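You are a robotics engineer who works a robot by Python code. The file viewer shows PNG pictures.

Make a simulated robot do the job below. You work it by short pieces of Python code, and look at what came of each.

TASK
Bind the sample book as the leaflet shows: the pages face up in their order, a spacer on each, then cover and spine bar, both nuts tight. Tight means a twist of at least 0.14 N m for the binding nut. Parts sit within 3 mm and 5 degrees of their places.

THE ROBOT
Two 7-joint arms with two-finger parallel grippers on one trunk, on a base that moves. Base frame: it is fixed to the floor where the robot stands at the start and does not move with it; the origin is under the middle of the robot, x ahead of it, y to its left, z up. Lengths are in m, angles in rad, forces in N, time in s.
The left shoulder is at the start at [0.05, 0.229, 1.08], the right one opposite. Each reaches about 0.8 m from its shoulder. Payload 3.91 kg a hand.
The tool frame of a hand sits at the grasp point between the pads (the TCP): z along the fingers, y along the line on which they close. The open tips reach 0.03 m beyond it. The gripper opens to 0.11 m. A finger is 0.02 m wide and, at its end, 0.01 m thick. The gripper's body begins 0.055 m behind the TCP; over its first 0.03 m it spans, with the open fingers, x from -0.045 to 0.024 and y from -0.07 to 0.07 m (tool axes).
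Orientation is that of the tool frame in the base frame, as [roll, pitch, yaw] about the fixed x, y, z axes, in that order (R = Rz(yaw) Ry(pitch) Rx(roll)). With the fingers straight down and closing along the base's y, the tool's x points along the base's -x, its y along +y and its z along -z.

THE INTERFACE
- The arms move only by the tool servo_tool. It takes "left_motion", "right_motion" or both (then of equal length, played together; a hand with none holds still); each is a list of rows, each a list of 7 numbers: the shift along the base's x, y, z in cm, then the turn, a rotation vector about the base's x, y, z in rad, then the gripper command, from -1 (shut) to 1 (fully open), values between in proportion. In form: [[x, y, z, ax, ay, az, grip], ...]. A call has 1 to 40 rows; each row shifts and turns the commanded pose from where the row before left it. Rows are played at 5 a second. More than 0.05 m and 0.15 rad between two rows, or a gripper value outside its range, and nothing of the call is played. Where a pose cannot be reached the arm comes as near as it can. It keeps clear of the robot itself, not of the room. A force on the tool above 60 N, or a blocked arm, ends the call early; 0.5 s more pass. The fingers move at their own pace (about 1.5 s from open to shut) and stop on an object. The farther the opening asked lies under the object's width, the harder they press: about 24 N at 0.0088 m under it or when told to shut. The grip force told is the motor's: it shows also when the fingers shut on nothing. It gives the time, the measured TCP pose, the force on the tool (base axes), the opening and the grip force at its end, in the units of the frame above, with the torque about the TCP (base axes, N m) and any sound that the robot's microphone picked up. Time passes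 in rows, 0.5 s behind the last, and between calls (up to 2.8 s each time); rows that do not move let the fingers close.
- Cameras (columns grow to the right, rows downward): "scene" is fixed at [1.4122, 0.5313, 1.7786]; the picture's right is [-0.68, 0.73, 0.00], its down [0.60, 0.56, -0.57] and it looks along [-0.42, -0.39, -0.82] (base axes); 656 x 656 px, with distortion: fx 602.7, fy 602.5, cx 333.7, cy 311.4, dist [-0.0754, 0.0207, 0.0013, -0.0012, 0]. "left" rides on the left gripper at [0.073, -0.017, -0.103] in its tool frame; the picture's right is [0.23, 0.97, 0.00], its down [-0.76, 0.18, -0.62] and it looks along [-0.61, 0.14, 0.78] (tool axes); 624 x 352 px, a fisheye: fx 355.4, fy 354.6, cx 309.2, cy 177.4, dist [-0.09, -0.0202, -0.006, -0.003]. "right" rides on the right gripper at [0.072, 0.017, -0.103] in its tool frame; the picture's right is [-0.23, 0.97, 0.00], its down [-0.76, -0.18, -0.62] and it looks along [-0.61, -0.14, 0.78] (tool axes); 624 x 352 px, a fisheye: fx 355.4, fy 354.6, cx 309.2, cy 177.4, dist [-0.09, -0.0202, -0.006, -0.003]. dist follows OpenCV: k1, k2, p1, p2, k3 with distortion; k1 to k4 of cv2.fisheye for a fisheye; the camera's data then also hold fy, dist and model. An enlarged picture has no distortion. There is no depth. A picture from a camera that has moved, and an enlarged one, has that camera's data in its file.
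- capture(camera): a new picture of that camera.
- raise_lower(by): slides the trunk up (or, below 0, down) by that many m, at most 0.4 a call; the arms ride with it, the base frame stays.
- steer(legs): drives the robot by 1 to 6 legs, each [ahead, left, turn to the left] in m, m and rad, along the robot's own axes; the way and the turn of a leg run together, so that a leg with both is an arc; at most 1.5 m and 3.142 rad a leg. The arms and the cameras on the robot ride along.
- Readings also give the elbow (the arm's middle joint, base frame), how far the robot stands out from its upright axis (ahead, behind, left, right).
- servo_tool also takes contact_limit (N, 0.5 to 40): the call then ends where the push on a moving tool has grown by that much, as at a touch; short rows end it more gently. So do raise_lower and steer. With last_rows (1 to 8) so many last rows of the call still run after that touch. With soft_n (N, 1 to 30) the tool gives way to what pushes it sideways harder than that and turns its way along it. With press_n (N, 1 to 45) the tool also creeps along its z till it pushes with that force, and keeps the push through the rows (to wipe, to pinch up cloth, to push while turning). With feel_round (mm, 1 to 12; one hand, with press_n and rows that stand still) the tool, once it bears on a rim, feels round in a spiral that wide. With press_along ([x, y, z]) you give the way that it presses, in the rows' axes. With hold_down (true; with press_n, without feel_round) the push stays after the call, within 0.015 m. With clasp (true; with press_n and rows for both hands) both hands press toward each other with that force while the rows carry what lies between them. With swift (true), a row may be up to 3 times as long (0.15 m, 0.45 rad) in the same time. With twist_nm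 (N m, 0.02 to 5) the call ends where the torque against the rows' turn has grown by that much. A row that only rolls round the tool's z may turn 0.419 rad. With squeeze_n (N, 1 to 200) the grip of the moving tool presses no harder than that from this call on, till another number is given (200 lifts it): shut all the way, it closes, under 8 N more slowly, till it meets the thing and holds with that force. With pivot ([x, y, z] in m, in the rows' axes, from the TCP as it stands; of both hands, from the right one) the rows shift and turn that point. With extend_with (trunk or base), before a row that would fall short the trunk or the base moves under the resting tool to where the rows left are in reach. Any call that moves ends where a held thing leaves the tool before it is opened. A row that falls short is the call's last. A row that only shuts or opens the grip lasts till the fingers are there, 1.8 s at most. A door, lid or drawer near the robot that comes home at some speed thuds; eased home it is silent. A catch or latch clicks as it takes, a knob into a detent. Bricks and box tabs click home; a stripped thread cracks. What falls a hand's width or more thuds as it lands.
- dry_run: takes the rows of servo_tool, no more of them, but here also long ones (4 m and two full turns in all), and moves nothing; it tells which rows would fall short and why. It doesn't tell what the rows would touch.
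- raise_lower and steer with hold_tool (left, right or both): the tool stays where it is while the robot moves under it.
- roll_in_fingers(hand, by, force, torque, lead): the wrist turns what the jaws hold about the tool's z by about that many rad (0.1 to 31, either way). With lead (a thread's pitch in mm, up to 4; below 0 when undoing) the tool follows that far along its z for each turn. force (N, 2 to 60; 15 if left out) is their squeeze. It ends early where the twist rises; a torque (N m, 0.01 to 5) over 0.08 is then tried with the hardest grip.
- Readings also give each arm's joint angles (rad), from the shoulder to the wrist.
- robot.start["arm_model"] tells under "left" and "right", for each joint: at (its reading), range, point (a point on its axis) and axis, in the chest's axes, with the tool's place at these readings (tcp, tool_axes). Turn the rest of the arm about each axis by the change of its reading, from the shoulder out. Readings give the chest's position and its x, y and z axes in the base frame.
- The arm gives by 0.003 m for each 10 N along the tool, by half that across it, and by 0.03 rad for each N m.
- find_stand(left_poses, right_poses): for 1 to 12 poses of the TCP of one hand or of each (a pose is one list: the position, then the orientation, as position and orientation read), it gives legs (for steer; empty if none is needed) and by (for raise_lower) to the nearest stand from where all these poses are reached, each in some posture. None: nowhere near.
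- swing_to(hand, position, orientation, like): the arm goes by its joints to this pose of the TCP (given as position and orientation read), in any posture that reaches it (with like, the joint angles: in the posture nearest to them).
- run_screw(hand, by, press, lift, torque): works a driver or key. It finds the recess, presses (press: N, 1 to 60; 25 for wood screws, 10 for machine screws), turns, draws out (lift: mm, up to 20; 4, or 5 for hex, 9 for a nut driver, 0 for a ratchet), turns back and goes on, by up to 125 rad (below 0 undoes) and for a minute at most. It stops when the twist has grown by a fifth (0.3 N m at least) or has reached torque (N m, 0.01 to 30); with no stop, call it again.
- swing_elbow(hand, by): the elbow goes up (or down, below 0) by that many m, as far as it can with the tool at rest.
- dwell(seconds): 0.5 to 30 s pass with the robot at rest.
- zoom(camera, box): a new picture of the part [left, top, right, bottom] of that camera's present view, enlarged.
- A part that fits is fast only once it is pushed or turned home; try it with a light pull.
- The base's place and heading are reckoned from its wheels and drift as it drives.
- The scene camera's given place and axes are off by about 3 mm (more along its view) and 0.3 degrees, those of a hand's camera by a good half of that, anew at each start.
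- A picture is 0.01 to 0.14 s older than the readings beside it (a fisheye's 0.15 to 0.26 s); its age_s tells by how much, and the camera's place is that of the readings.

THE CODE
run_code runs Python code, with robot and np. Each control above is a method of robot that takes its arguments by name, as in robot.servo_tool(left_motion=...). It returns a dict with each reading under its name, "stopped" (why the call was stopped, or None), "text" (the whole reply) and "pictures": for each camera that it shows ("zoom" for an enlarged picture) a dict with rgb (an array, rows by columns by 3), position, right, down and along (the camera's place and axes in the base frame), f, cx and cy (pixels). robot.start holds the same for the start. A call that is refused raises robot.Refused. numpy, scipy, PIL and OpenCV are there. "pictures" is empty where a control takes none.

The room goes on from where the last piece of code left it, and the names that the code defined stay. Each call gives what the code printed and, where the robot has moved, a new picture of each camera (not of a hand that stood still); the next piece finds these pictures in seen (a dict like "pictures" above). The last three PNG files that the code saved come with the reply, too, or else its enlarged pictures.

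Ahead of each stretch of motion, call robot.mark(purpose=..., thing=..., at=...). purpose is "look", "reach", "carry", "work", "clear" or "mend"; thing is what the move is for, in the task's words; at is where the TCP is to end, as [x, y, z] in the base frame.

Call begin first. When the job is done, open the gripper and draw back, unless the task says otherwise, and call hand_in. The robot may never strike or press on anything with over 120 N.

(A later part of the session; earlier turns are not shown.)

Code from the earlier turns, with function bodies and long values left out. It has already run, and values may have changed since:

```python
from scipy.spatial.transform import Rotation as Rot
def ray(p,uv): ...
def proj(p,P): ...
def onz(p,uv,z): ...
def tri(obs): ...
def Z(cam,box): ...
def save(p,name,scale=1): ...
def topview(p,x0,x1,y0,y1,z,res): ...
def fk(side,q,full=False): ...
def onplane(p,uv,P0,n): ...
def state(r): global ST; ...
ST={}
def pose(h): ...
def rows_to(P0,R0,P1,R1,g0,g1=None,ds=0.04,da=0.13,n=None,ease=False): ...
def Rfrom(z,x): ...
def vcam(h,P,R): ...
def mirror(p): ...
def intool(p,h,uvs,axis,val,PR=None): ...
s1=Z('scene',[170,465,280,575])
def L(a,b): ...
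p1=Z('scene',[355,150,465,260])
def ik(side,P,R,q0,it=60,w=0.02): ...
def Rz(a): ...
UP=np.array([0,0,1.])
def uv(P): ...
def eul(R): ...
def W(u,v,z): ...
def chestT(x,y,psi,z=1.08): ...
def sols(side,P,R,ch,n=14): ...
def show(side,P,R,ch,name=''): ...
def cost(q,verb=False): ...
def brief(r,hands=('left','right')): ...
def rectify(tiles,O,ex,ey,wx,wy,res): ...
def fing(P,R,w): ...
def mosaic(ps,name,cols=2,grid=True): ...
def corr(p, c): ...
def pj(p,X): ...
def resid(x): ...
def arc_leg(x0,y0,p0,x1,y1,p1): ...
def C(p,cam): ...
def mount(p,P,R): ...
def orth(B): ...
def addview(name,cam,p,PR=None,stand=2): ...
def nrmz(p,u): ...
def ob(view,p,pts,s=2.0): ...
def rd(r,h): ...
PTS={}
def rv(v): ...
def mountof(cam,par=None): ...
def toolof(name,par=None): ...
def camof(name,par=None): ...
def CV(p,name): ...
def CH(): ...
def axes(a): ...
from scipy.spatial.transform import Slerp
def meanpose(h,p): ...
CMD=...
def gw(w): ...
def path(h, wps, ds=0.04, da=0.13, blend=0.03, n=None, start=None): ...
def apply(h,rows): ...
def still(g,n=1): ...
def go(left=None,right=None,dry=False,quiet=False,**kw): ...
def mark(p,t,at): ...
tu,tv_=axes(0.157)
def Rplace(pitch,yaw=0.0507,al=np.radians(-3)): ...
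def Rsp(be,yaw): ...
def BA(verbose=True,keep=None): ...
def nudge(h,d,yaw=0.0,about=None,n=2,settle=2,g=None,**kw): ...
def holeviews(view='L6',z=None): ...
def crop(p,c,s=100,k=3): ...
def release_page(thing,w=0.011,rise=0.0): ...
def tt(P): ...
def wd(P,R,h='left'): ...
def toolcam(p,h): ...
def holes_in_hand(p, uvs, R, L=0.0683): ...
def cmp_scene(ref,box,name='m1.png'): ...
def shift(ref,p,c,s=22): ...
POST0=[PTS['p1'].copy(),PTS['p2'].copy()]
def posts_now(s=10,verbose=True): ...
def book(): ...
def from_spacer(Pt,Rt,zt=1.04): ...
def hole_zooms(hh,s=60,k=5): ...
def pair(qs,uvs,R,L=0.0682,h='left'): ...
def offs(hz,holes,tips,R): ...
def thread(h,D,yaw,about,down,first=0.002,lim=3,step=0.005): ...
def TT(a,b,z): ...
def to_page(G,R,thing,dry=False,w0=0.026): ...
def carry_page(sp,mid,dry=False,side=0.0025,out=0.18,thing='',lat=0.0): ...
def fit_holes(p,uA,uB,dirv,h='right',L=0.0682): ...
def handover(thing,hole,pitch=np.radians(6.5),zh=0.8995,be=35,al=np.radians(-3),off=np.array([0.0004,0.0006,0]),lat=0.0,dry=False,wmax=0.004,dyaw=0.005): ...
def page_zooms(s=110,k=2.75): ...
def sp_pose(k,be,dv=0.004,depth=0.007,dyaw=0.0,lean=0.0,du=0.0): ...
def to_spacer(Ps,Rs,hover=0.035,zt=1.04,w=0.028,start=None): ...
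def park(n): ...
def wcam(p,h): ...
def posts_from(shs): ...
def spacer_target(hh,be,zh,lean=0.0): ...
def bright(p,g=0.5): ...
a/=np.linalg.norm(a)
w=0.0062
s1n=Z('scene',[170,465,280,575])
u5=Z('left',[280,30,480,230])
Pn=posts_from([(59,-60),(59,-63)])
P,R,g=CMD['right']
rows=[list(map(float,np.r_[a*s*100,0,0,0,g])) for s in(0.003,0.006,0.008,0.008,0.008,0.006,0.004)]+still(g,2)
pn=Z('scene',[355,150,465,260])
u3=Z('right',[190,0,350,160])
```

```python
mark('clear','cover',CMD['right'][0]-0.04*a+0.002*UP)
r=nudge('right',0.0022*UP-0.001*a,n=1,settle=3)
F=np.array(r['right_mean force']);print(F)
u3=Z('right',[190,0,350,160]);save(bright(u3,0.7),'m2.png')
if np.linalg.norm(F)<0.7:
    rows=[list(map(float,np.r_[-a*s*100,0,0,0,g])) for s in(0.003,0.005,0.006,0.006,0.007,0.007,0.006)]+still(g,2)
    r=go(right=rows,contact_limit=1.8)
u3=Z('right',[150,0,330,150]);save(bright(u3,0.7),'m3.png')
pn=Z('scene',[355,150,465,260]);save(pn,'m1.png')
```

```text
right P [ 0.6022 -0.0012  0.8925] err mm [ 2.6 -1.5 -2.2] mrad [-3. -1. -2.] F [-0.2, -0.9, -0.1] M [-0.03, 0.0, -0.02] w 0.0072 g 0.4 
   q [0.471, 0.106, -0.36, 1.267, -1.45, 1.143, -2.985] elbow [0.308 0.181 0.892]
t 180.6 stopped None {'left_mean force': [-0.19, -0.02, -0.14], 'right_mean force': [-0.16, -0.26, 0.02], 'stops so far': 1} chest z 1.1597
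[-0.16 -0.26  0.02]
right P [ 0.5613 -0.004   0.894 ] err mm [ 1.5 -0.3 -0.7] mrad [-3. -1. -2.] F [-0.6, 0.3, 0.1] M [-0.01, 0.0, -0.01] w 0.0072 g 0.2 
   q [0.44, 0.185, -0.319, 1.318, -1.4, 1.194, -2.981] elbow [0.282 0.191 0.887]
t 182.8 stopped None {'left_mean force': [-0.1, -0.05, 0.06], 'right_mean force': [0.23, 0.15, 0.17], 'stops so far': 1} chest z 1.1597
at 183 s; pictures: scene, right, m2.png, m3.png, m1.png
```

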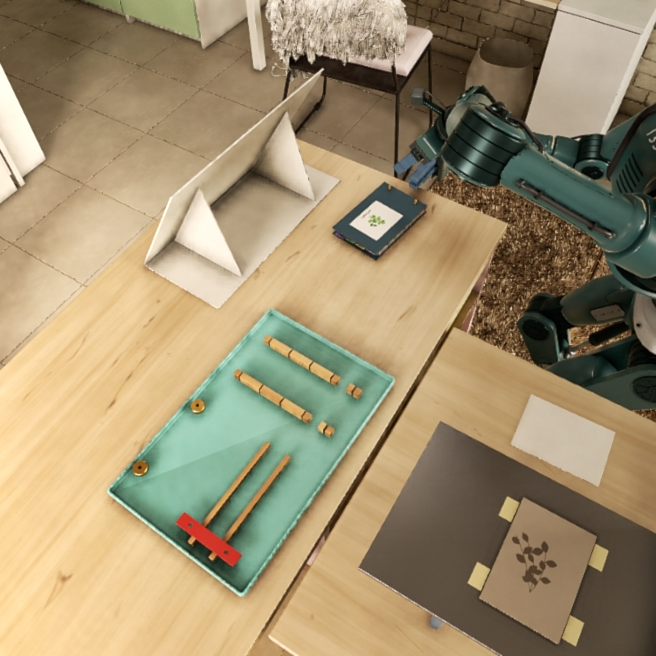

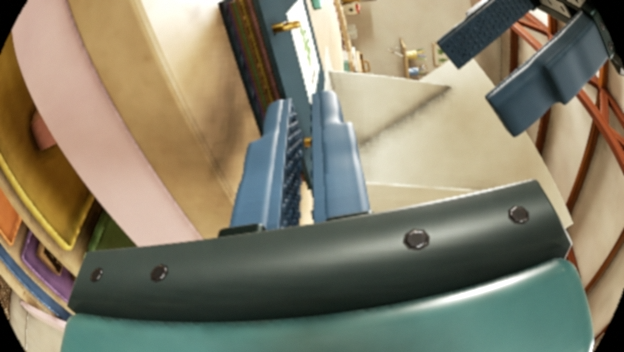

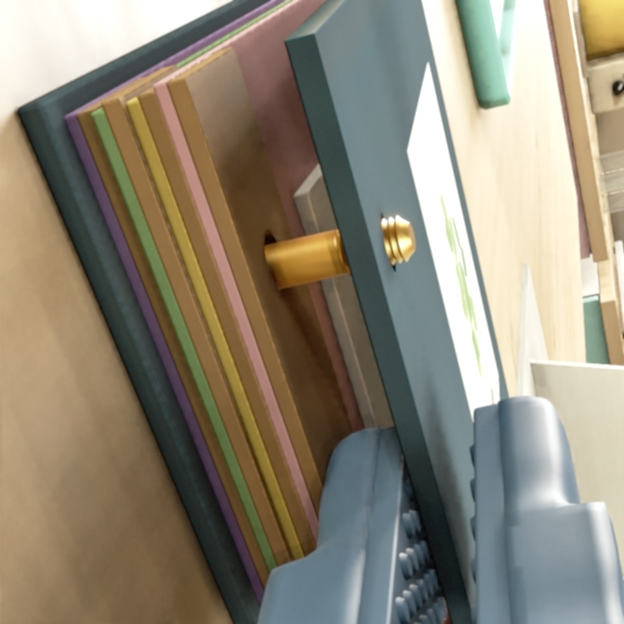

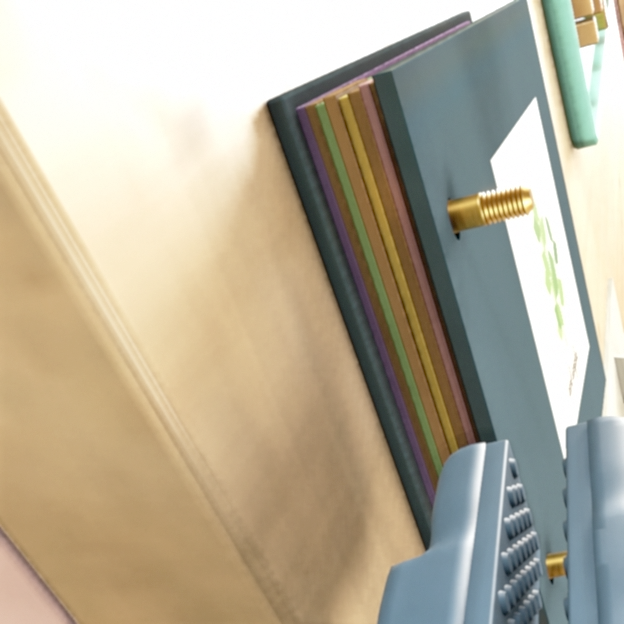

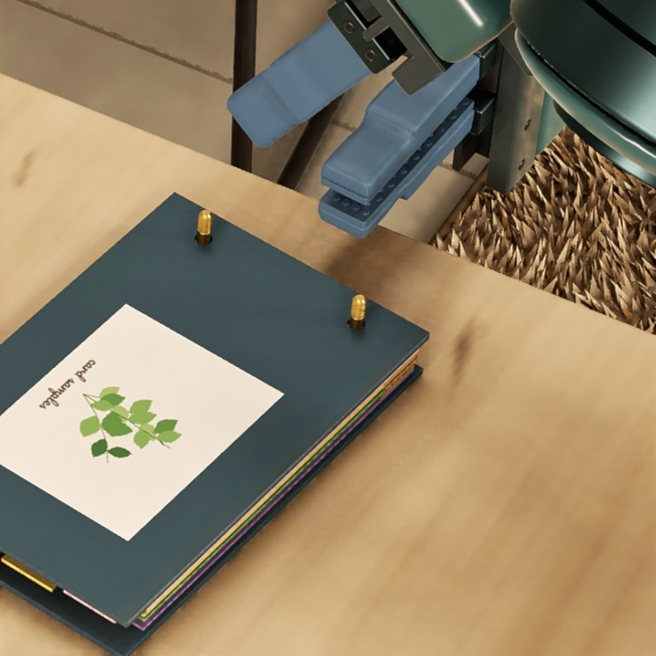

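```python
for k in('s5a','s5b'): PTS[k]=PTS[k]+np.array([0.0003,0.0002,0])
Ps,Rs=sp_pose('5',46,0.002,0.0048,np.radians(26),np.radians(3),du=0.0);print(wd(Ps,Rs))
Pq,Rq_=sp_pose('5',46,0.002,0.0058,np.radians(5),np.radians(2),du=-0.055);print(wd(Pq,Rq_))
ll=to_spacer(Ps,Rs,hover=0.018,w=0.032,zt=0.985)+still(gw(0.032),2)
rr=park(len(ll)-2)
go(ll+rows_to(Ps+0.018*UP,Rs,Ps,Rs,gw(0.032))+rows_to(Ps,Rs,Pq,Rq_,gw(0.032),n=6),rr,dry=True)
print(np.round(CMD['left'][0]+np.cumsum(np.array(ll)[:,:3],0)/100,3))
```

```text
0.6047606572474166
0.5995882919936992
30 every row is in reach
[[0.633 0.018 0.994]
 [0.673 0.031 0.992]
 [0.713 0.044 0.99 ]
 [0.754 0.057 0.987]
 [0.794 0.07  0.986]
 [0.835 0.083 0.985]
 [0.875 0.096 0.985]
 [0.916 0.109 0.985]
 [0.956 0.122 0.985]
 [0.997 0.135 0.985]
 [1.037 0.148 0.985]
 [1.078 0.161 0.985]
 [1.118 0.174 0.985]
 [1.159 0.187 0.985]
 [1.199 0.2   0.985]
 [1.24  0.213 0.985]
 [1.28  0.226 0.985]
 [1.321 0.239 0.985]
 [1.351 0.249 0.975]
 [1.358 0.251 0.939]
 [1.358 0.251 0.917]
 [1.358 0.251 0.917]
 [1.358 0.251 0.917]]
at 183 s; pictures: scene
```

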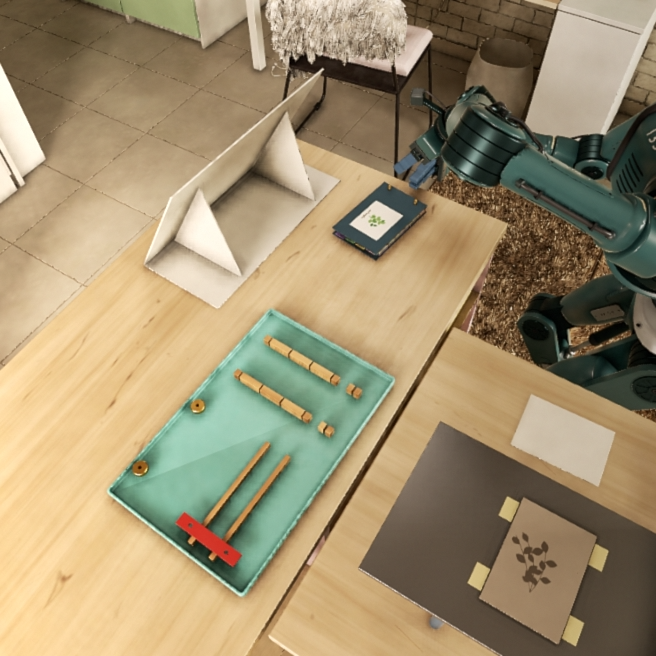

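```python
mark('reach','spine bar',Ps)
r=go(ll,rr)
v1=Z('left',[190,10,430,240]);save(v1,'m1.png')
q=wcam(v1,'left');print(proj(q,[PTS['s5a'],PTS['s5b']]).round(1).tolist())
P,R=meanpose('left',v1);print((Ps-P)*1000,(P-CMD['left'][0])*1000)
```

```text
left P [1.3575 0.2526 0.917 ] err mm [-0.1  1.8 -0.4] mrad [ 7.  1. -4.] F [0.3, -0.6, -0.1] M [0.0, -0.01, 0.02] w 0.0321 g 0.1 
   q [1.34, 1.293, -1.923, 0.48, -0.459, 0.583, -0.925] elbow [1.086 0.252 1.13 ]
right P [ 0.504  -0.0057  0.944 ] err mm [-1.   0.3 -1. ] mrad [3. 1. 3.] F [0.4, 0.0, -0.7] M [0.0, -0.01, 0.05] w 0.0753 g 0.1 
   q [0.387, 0.346, -0.295, 1.482, -1.173, 1.141, -1.379] elbow [0.234 0.207 0.896]
t 187.9 stopped None {'left_mean force': [0.15, -0.33, -0.19], 'right_mean force': [0.0, 0.07, -0.32], 'stops so far': 1} chest z 1.1593
[[396.5, 241.7], [210.5, 496.8]]
[ -0.4057  -1.7404 -17.7316] [ 0.4057  1.7404 -0.2684]
at 188 s; pictures: scene, right, left, m1.png
```

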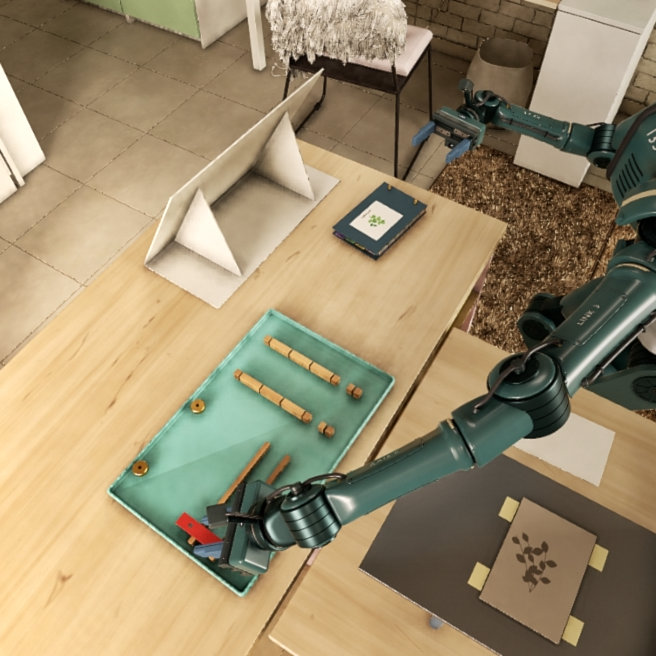

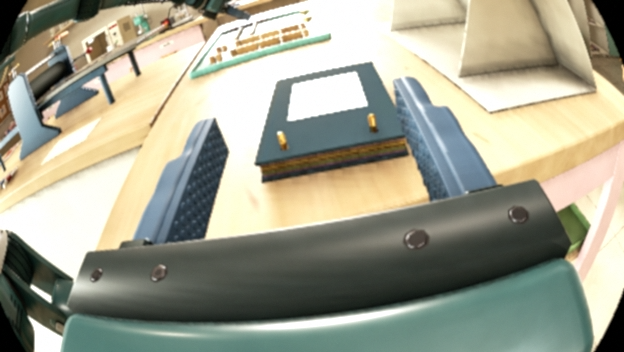

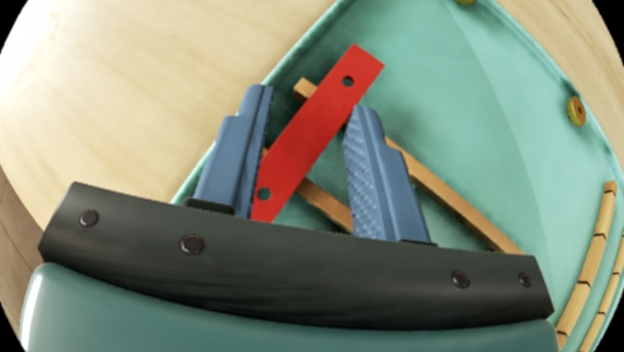

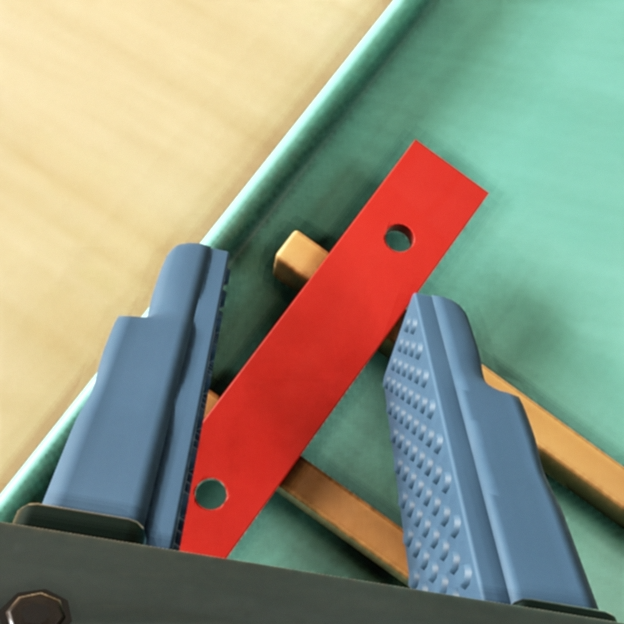

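```python
h5=holes_in_hand(v1,[(398,237),(211,494)],R)@R.T
d5=h5[1]-h5[0];y5=np.arctan2(-d5[0],d5[1]);u5_,v5_=axes(y5);c5=h5.mean(0);print(y5,P[2]+c5[2])
q=toolcam(v1,'left');n=R.T@UP
rl=onplane(q,[(273,262),(297,230),(305,457),(283,484),(486,366)],R.T@(c5-0.003*UP),n)@R.T-c5
print('rails',np.stack([rl@u5_,rl@v5_],1).round(4).tolist())
w=ST['left_gripper_width'];cor=R@np.array([-0.01,0,0.03]);drop=(cor[2]-c5[2])+0.0066;print('drop',drop,'corner',(cor-c5)@u5_*1000,(cor-c5)@v5_*1000)
for y in(-w/2,-w/2-0.0105,w/2,w/2+0.0105):
    pts=np.array([[-0.01+0.008,y,0.03],[-0.01,y,0.03],[-0.01,y,0.03-0.008]])@R.T-drop*UP-c5
    print((np.stack([pts@u5_,pts@v5_,pts[:,2]],1)*1000).round(1).tolist())
```

```text
0.16061378850557326 0.8800605612413369
rails [[0.0187, -0.0142], [0.0188, -0.0233], [-0.0111, 0.0164], [-0.0106, 0.0237], [-0.0318, -0.0232]]
drop 0.0158678855641569 corner 0.4685565633888 4.112434580324863
[[17.0, 6.0, 0.0], [14.9, 11.1, -5.8], [12.1, 16.2, -0.3]]
[[26.5, 10.6, 0.6], [24.4, 15.6, -5.3], [21.6, 20.8, 0.2]]
[[-11.9, -7.9, -1.6], [-14.0, -2.8, -7.4], [-16.8, 2.3, -2.0]]
[[-21.3, -12.4, -2.1], [-23.4, -7.4, -7.9], [-26.2, -2.2, -2.5]]
at 188 s; pictures: none, as the robot has not moved
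```

```python
P0,R0,g=CMD['left'];k_=np.array([-0.01,0,0.03])
d=-0.0028*v5_
rows=rows_to(P0,R0,P0+d-0.006*UP,R0,g,n=2)+rows_to(P0,R0,P0-0.0105*UP,R0,g,n=3)
Pa=P0+d-0.0165*UP;ca=Pa+R0@k_;cb=ca-0.055*tu-0.0008*UP+0.001*tv_
sl=Slerp([0,1],Rot.from_matrix([R0,Rq_]));Pp_,Rp_=Pa,R0
for s in np.linspace(0,1,9)[1:]:
    Rn=sl(s).as_matrix();Pn_=ca+(cb-ca)*s-Rn@k_;rows+=rows_to(Pp_,Rp_,Pn_,Rn,g,gw(0.032-0.004*s),n=1);Pp_,Rp_=Pn_,Rn
go(rows,dry=True)
mark('work','spine bar',Pp_)
r=go(rows,contact_limit=4)
if not r['stopped']:
    mark('reach','spine bar',Pp_);r=go(still(-1)+still(-1,2),squeeze_n=16)
v1=Z('left',[200,0,440,240]);save(v1,'m1.png')
```

```text
13 every row is in reach
left P [1.3101 0.244  0.9002] err mm [ 1.2  1.2 -0.2] mrad [10.  5. -4.] F [0.3, 0.5, 0.8] M [-0.01, -0.04, -0.02] w 0.0283 g 0.1 
   q [1.21, 1.314, -1.759, 0.494, -0.321, 0.829, -1.323] elbow [1.087 0.259 1.124]
t 191.6 stopped None {'stops so far': 1} chest z 1.1593
left P [1.3103 0.2442 0.9002] err mm [ 1.4  1.4 -0.2] mrad [10.  5. -4.] F [-1.1, 0.3, 0.0] M [-0.03, 0.01, 0.0] w 0.019 g 14.1 
   q [1.21, 1.314, -1.759, 0.494, -0.321, 0.829, -1.323] elbow [1.087 0.259 1.124]
t 192.8 stopped None {'left_mean force': [0.21, -0.01, -0.1], 'right_mean force': [0.04, 0.02, 0.14], 'stops so far': 1} chest z 1.1593
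at 193 s; pictures: scene, left, m1.png
```

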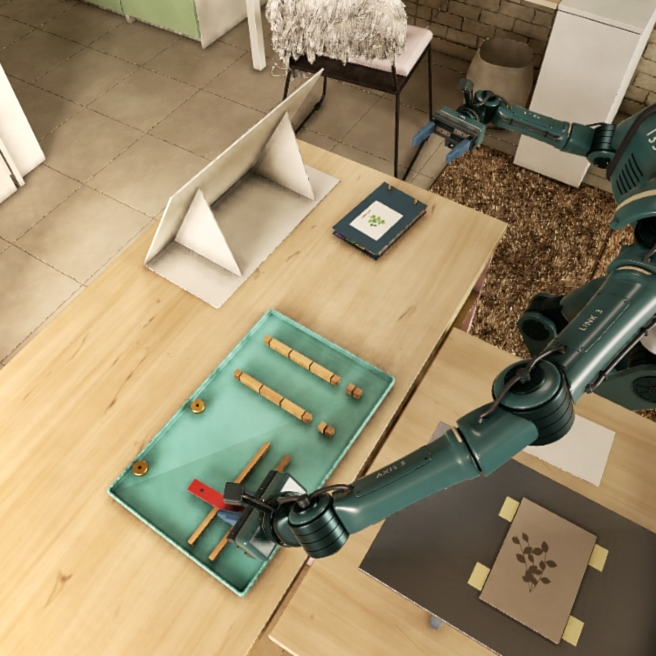

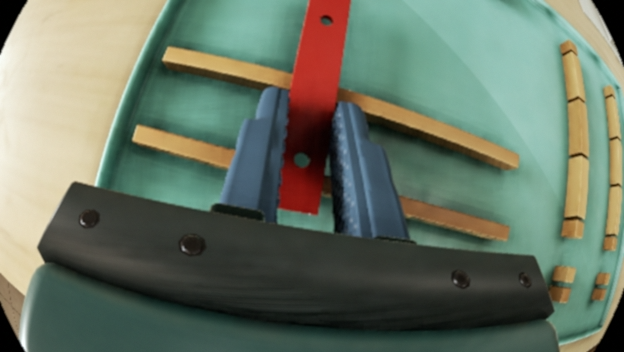

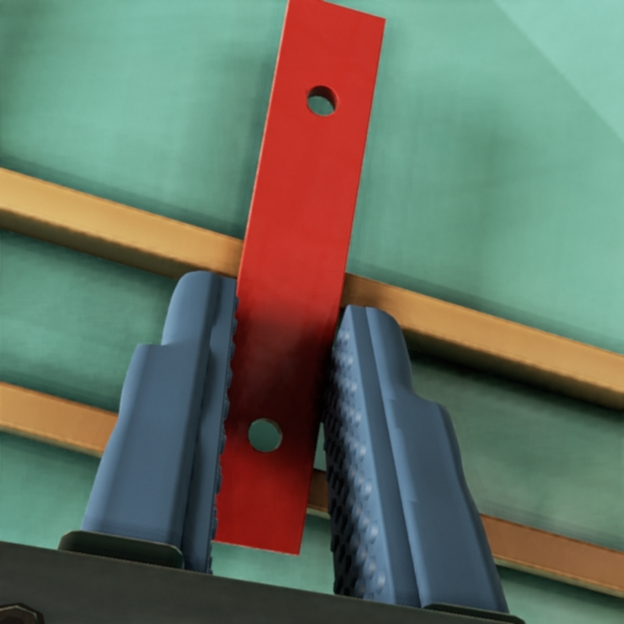

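```python
POST=posts_now(8);print(book())
P,R=meanpose('left',v1)
hh=holes_in_hand(v1,[(323,101),(265,435)],R);print(hh*1000,P+hh@R.T)
Pt,Rt=spacer_target(hh,46,0.9000,np.radians(0.7));Pt=Pt+[-0.0003,-0.0012,0]
ll=from_spacer(Pt,Rt,zt=0.975);go(ll,dry=True)
```

```text
[12.75  7.75] 0.47 [0. 6. 0.]
[ -3.   -11.75] 0.5 [-3.9 -4.4  0. ]
(array([0.6246, 0.001 , 0.8938]), np.float64(0.1285146667342785))
[[ 34.9138   0.146   64.4754]
 [-12.9859  -0.0956  15.7882]] [[1.3277 0.1762 0.8796]
 [1.3115 0.2426 0.8796]]
trim [0.0092 0.0012 0.0037]
26 every row is in reach
at 193 s; pictures: scene, 472_zoom.png
```

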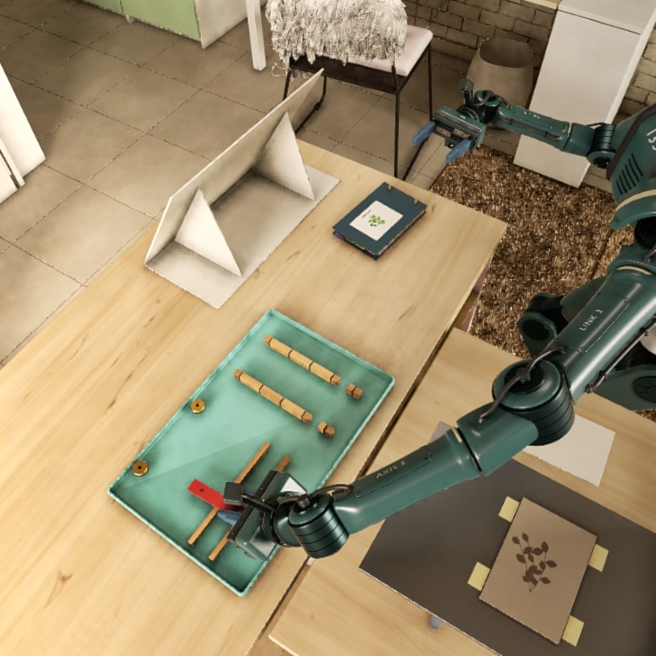

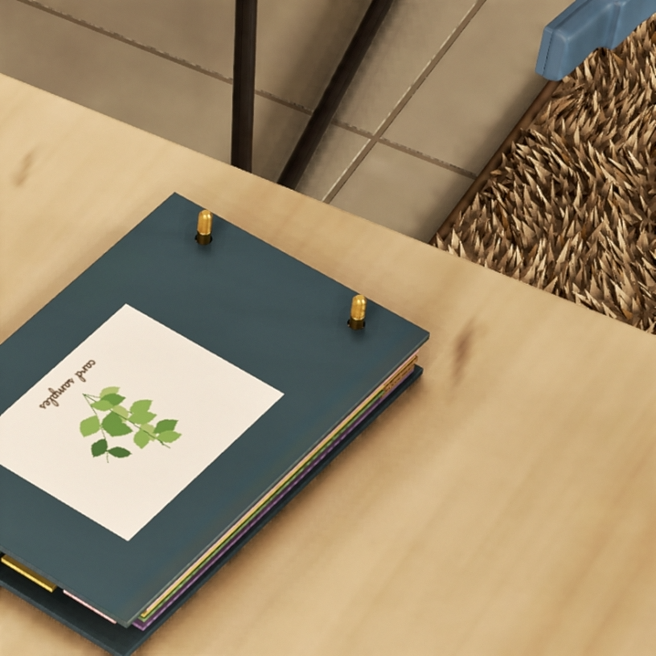

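```python
pn=Z('scene',[355,150,465,260]);print(shift(p1,pn,(423,372),6))
POST=posts_from([(0,0.5),(0,0)]);print(book())
Pt,Rt=spacer_target(hh,46,0.9000,np.radians(0.7));Pt=Pt+[-0.0003,-0.0012,0]
ll=from_spacer(Pt,Rt,zt=0.975)
mark('carry','spine bar',Pt-0.012*UP)
r=go(ll)
hz=hole_zooms(hh,75,4);v2n=Z('right',[255,90,405,190]);save(v2n,'m2.png')
```

```text
(array([0.25, 0.5 ]), 0.992179274559021)
(array([0.6266, 0.0003, 0.8938]), np.float64(0.05436590682242969))
trim [0.0092 0.0005 0.0037]
left P [0.6219 0.038  0.9201] err mm [-2.1  2.7 -0.2] mrad [10. -2. -0.] F [-0.1, -0.4, -0.1] M [0.0, 0.01, 0.01] w 0.019 g 13.9 
   q [1.426, 0.51, -1.766, 2.021, -2.608, 1.314, 1.552] elbow [0.929 0.071 1.112]
t 198.1 stopped None {'left_mean force': [-0.26, -0.11, -0.01], 'right_mean force': [0.31, 0.14, -0.1], 'stops so far': 1} chest z 1.1585
at 198 s; pictures: scene, left, m1.png, m2.png
```

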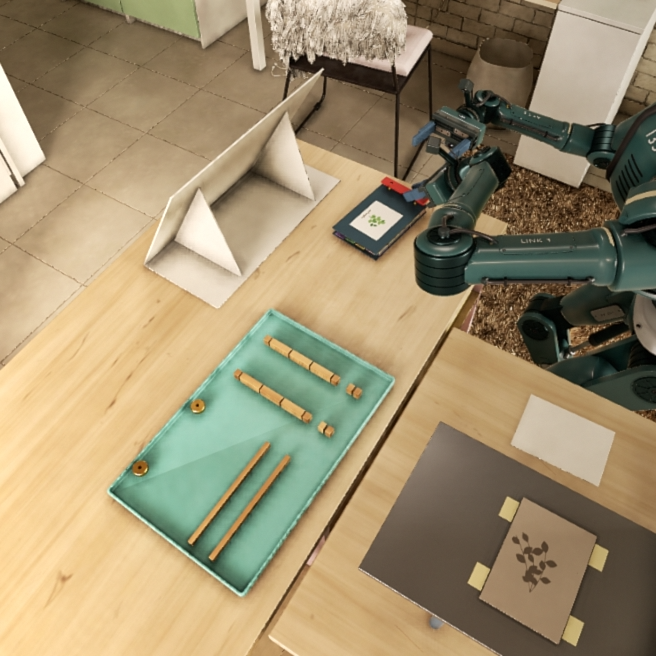

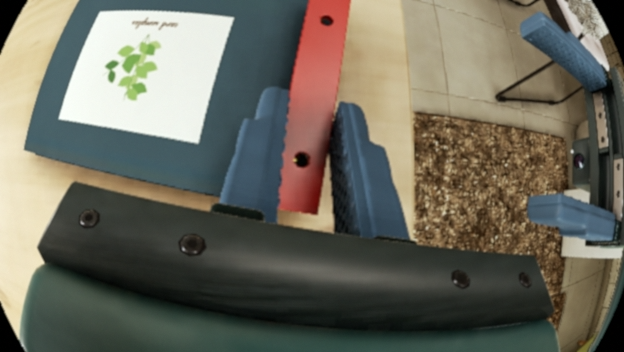

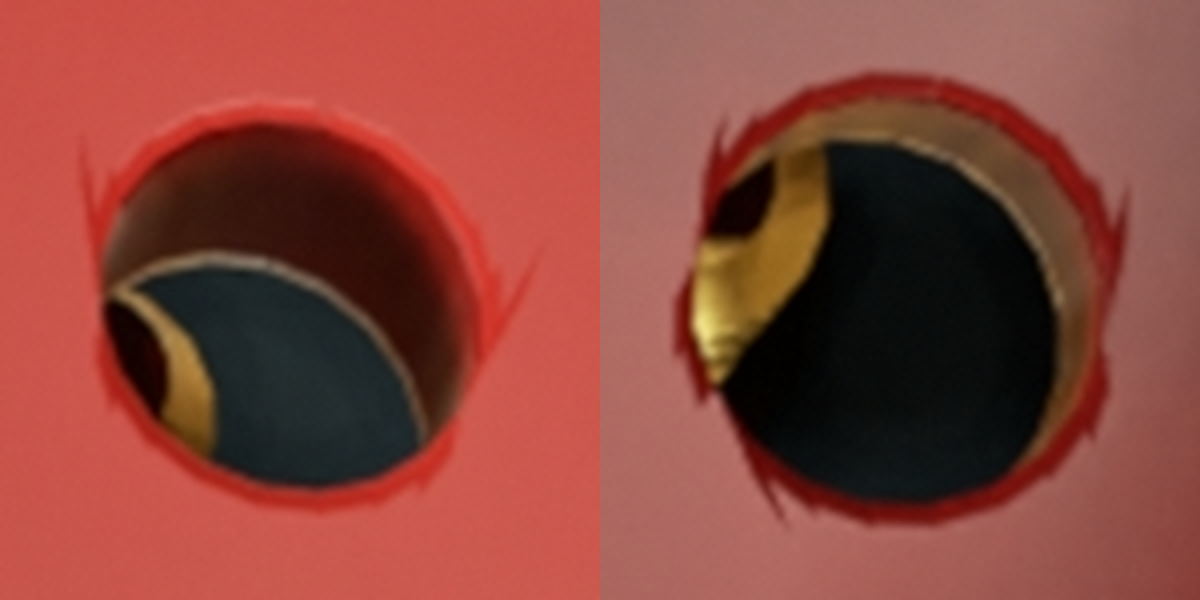

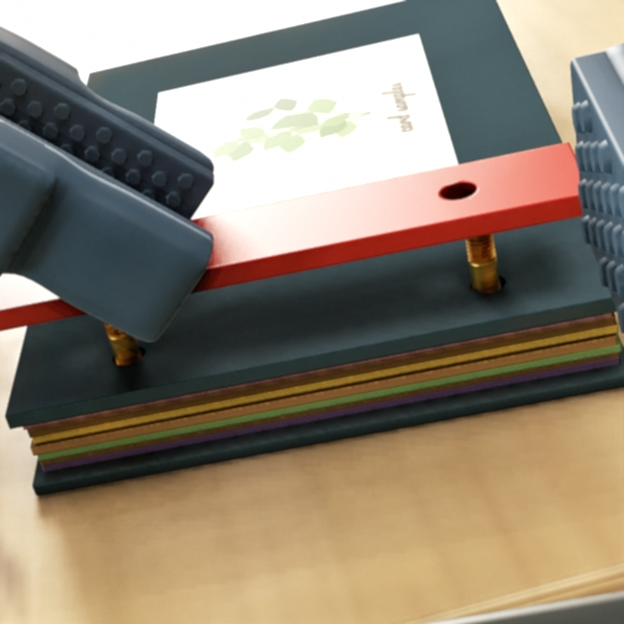

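```python
D,yw,Hh=offs(hz,[(293,307),(296,298)],[(82,385),(86,150)],CMD['left'][1])
R=pose('left')[1];dep=(R@(Hh.mean(0)-k_))[2];print('corner under top',dep)
about=CMD['left'][0]+CMD['left'][1]@Hh.mean(0)
down=-D[2]+0.0141-dep-0.001;print(down)
```

```text
tips - holes (mm) [[2.69, -3.11, -8.5], [3.12, -3.09, -8.5]]
yaw -0.0062677120884023635
corner under top 0.0075175228233004985
0.014079781435450966
at 198 s; pictures: none, as the robot has not moved
```

```python
Lq=wcam(hz[0],'left');Lb=wcam(hz[1],'left');Rq=wcam(v2n,'right')
hA,e1_=tri([(Lq,(293,307)),(Rq,(457,190))]);print(hA,e1_)
print('post pred in right',proj(Rq,[POST[0],POST[0]-0.0085*UP,POST[0]-0.014*UP]))
zA=Z('right',[345,95,400,150]);save(bright(zA,0.7),'m1.png');ZA=wcam(zA,'right');print(proj(ZA,[POST[0],POST[0]-0.0085*UP,POST[0]-0.014*UP,hA]))
for dz in(0.0065,0.0075,0.0085,0.0095):
    hB=onz(Lb,[(296,298)],hA[2])[0]
    print(dz,(onz(Lq,[(82,385)],hA[2]-dz)[0]-hA)*1000,(onz(Lb,[(86,150)],hA[2]-dz)[0]-hB)*1000,np.linalg.norm(hB-hA))
```

```text
[ 0.6268 -0.0312  0.8996] [0.00015486923615338832, 0.0001548692361533308]
post pred in right [[474.62   212.1329]
 [480.548  254.1681]
 [484.2655 280.5284]]
[[299.4594 260.0024]
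 [309.29   329.7108]
 [315.4548 373.4249]
 [271.3185 222.23  ]]
0.0065 [ 2.8104 -1.9445 -6.5   ] [ 3.2618 -2.6431 -6.5   ] 0.06756267580370322
0.0075 [ 2.7701 -2.5811 -7.5   ] [ 3.1992 -2.8267 -7.5   ] 0.06756267580370322
0.0085 [ 2.7298 -3.2177 -8.5   ] [ 3.1366 -3.0103 -8.5   ] 0.06756267580370322
0.0095 [ 2.6894 -3.8543 -9.5   ] [ 3.074 -3.194 -9.5  ] 0.06756267580370322
at 198 s; pictures: m1.png
```

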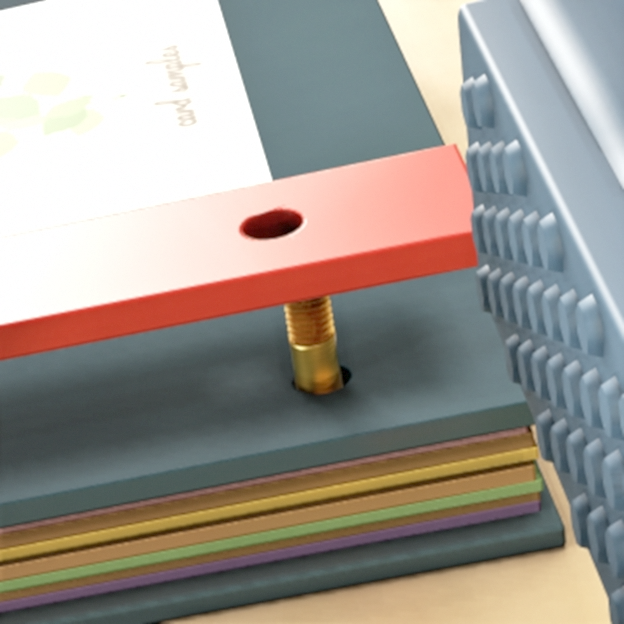

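```python
mark('carry','spine bar',CMD['left'][0]+[D[0],D[1],-down])
r=thread('left',D,yw,about,down,first=0.0005,lim=4.5)
a=Z('right',[255,90,405,190]);b=Z('scene',[355,150,465,260])
```

```text
left P [0.6269 0.0351 0.9161] err mm [0. 0. 0.] mrad [0. 0. 0.] F [0.3, 0.2, -0.1] M [0.01, 0.0, -0.03] w 0.019 g 14.1 
   q [1.415, 0.52, -1.768, 2.007, -2.615, 1.286, 1.532] elbow [0.93  0.075 1.111]
t 199.5 stopped stopped in row 5 (left hand): the force on the tool changed by as much as was asked; the commanded pose now lies on the row's line, as far along as the tool got {'stops so far': 1, 'stopped in row 5 (left hand)': "the force on the tool changed by as much as was asked; the commanded pose now lies on the row's line, as far along as the tool got"} chest z 1.1585
at 200 s; pictures: scene, left, 484_zoom.png, 485_zoom.png
```

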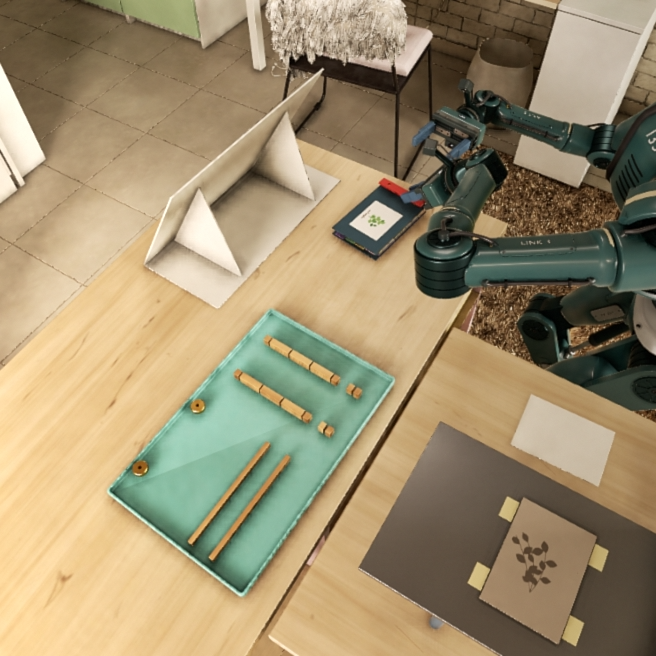

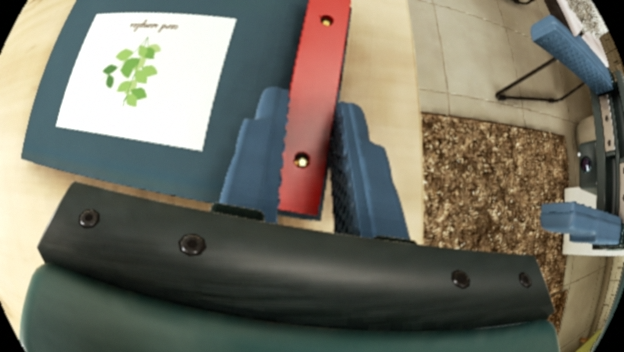

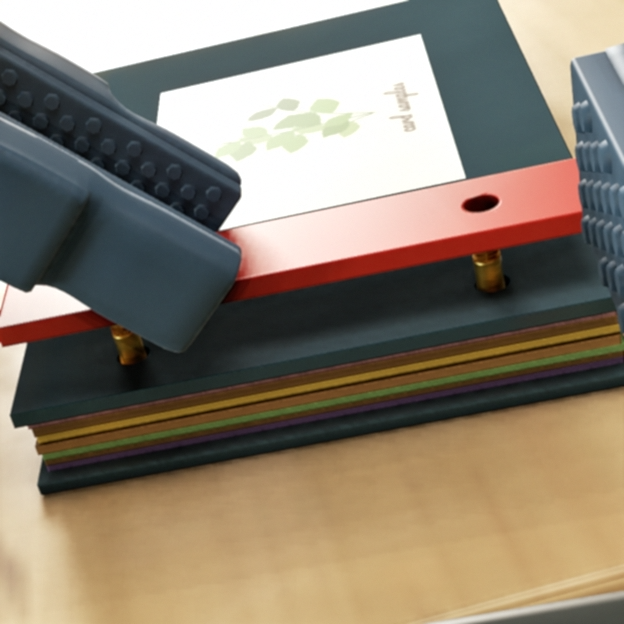

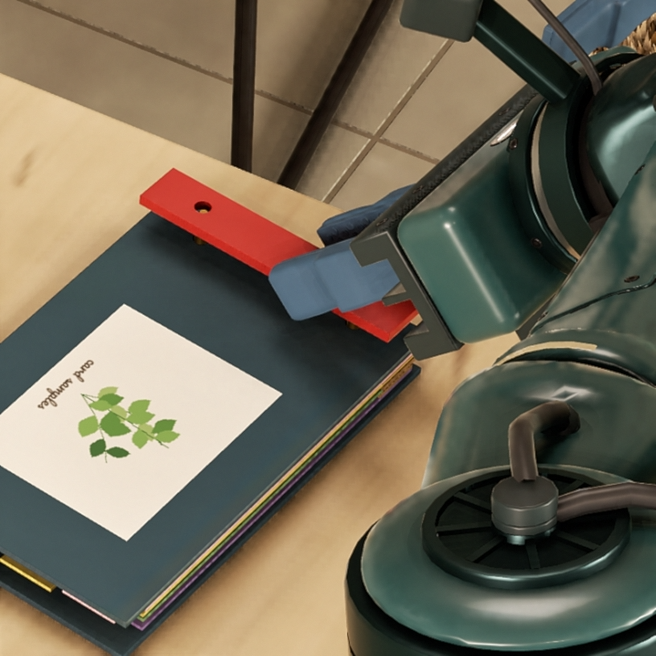

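```python
a=Z('left',[280,140,326,186]);b=Z('left',[305,0,349,44])
print(hz if not isinstance(hz,(list,tuple)) else len(hz))
```

```text
2
at 200 s; pictures: 487_zoom.png, 488_zoom.png
```

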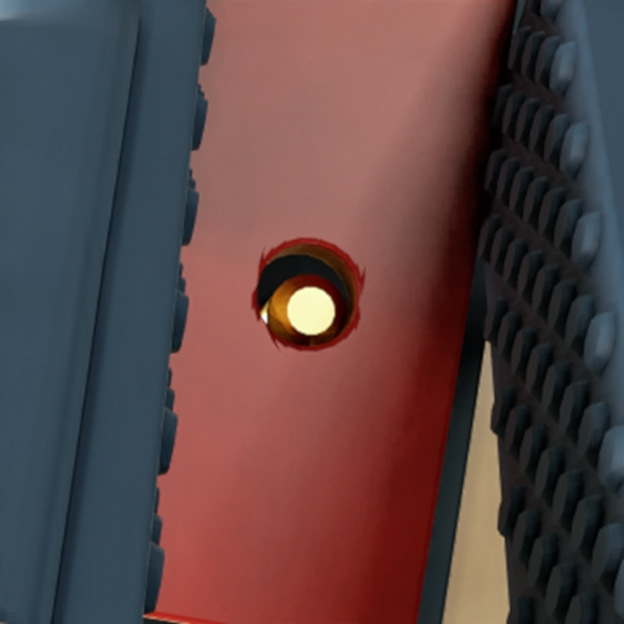

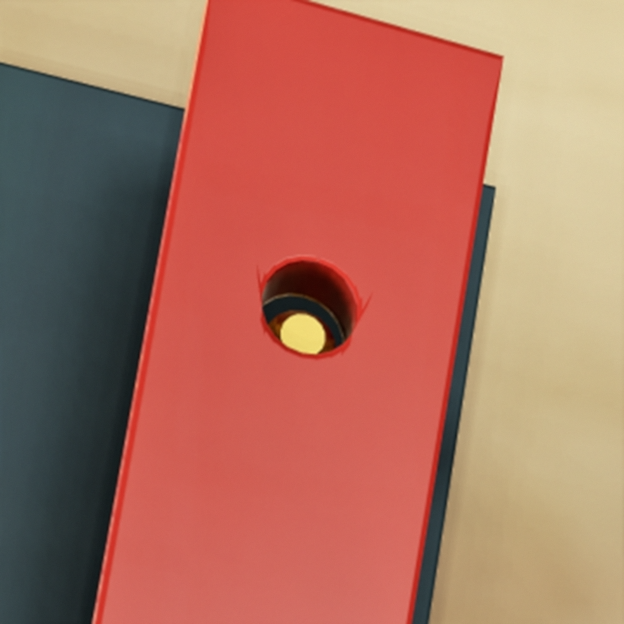

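```python
print(Hh)
hz=hole_zooms(Hh)
r=robot.dwell(seconds=0.5) if False else None
print(ST['left_wrist_force'],ST['left_moment'])
```

```text
[[ 0.0348  0.      0.0645]
 [-0.013  -0.0002  0.0159]]
[0.3, 0.2, -0.1] [0.01, 0.0, -0.03]
at 200 s; pictures: m1.png
```

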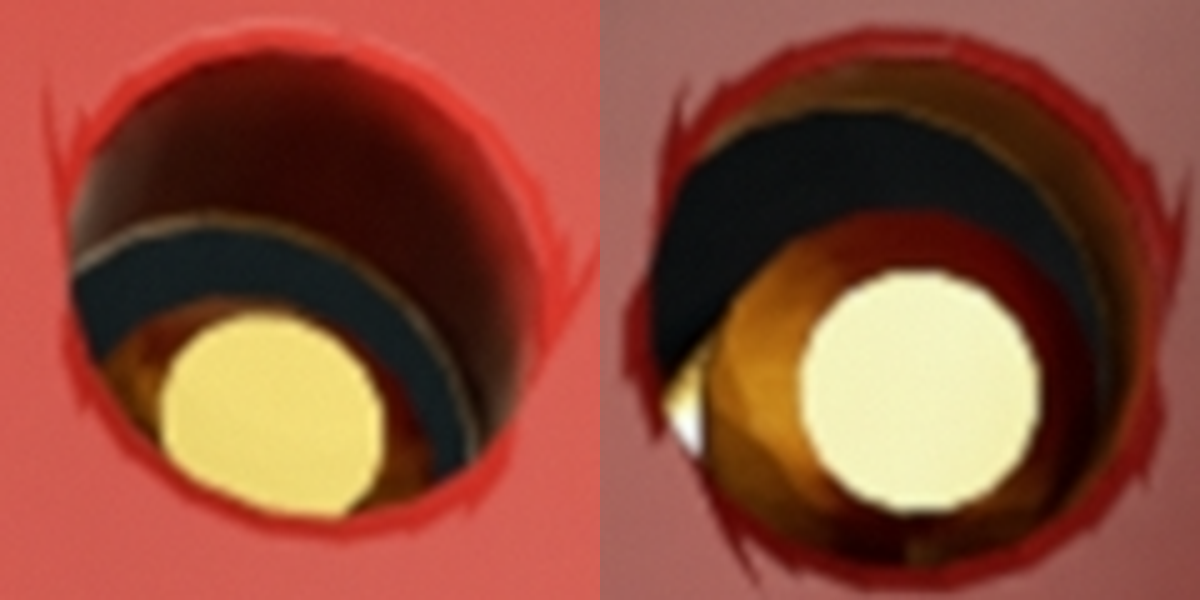

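```python
P,R,g=CMD['left']
rows=[[-0.05,0.045,0,0,0,0,g],[0,0,-0.2,0,0,0,g],[0,0,-0.25,0,0,0,g],[0,0,-0.25,0,0,0,g],[0,0,-0.25,0,0,0,g]]+still(g,1)
r=go(left=rows,contact_limit=4.5)
a=Z('right',[255,90,405,190]);hz=hole_zooms(Hh)
```

```text
left P [0.6258 0.0354 0.9085] err mm [-0.6 -0.1  1.9] mrad [-4. -1. -1.] F [0.9, -0.4, 2.3] M [-0.07, 0.02, 0.0] w 0.019 g 13.6 
   q [1.398, 0.518, -1.775, 1.995, -2.639, 1.278, 1.539] elbow [0.932 0.075 1.103]
t 200.9 stopped None {'stops so far': 1} chest z 1.1585
at 201 s; pictures: scene, left, m1.png
```

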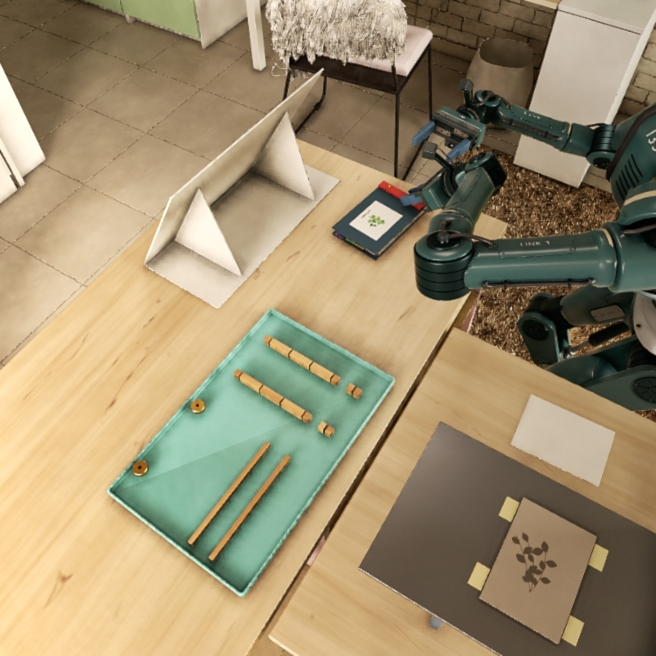

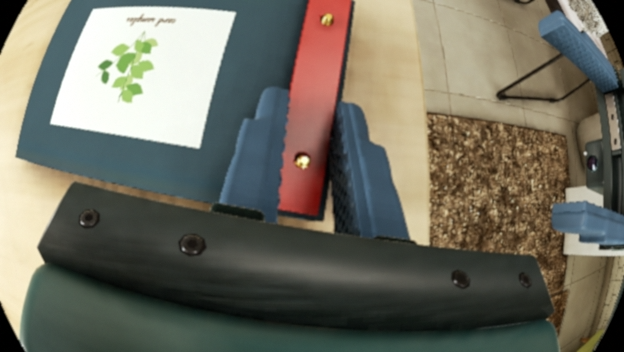

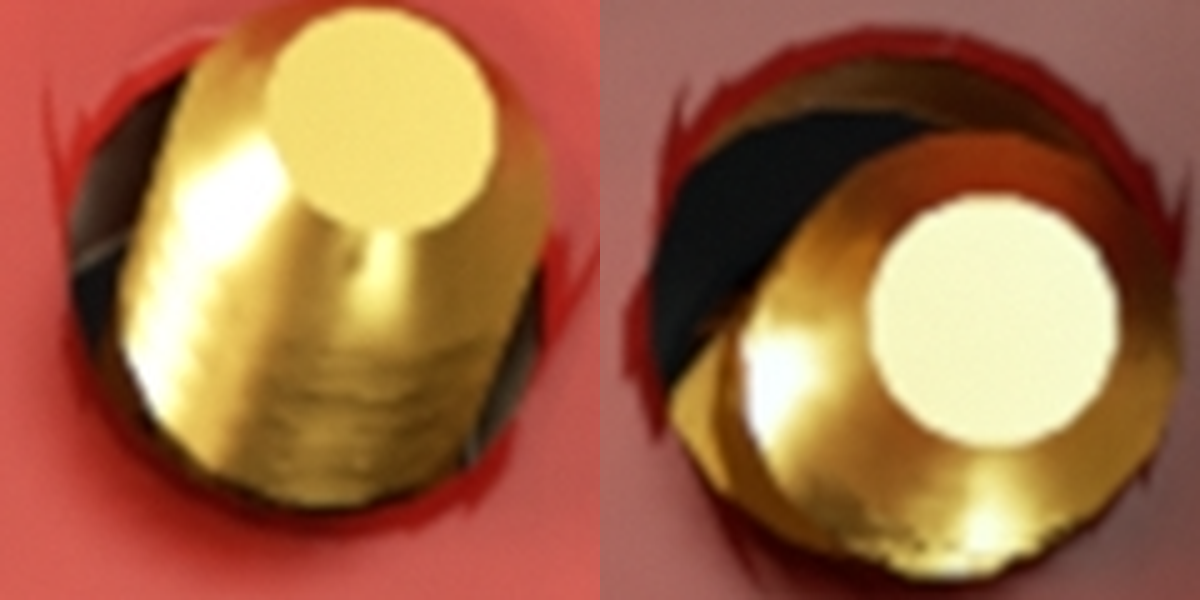

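```python
a=Z('right',[255,90,405,190])
```

```text
at 201 s; pictures: 498_zoom.png
```

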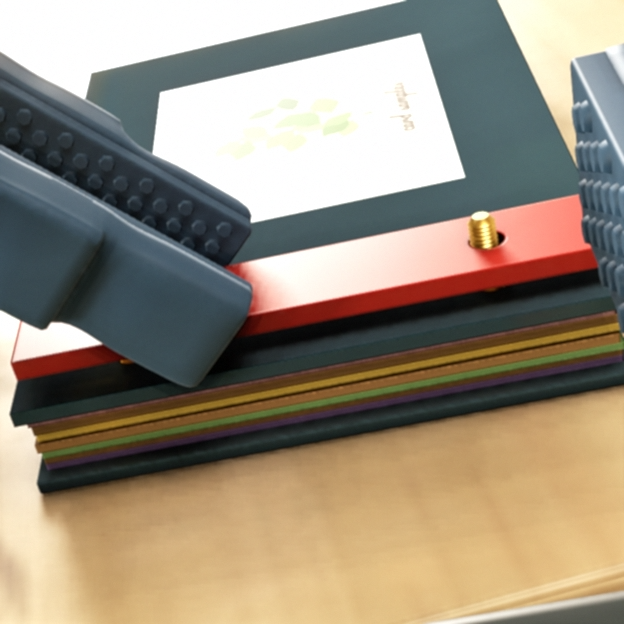

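```python
P,R,g=CMD['left'];mark('clear','spine bar',P+[0,0.012,0.05])
g1=gw(0.028)
rows=still(g1,1)+still(g1,1)+path('left',[(P+[0,0.002,0.02],R,g1),(P+[0,0.012,0.05],R,g1)],ds=0.02,start=(P,R,g1))+still(g1,1)
r=go(left=rows,squeeze_n=200)
a=Z('right',[255,90,405,190]);b=Z('scene',[325,165,435,275])
```

```text
left P [0.6259 0.0464 0.9567] err mm [-0.5 -1.1  0.1] mrad [ 5.  5. -2.] F [0.2, 0.4, -0.8] M [0.02, 0.0, 0.03] w 0.0283 g 0.0 
   q [1.494, 0.548, -1.717, 2.091, -2.51, 1.347, 1.517] elbow [0.942 0.078 1.133]
t 202.8 stopped None {'stops so far': 1} chest z 1.1553
at 203 s; pictures: scene, left, 500_zoom.png, 501_zoom.png
```

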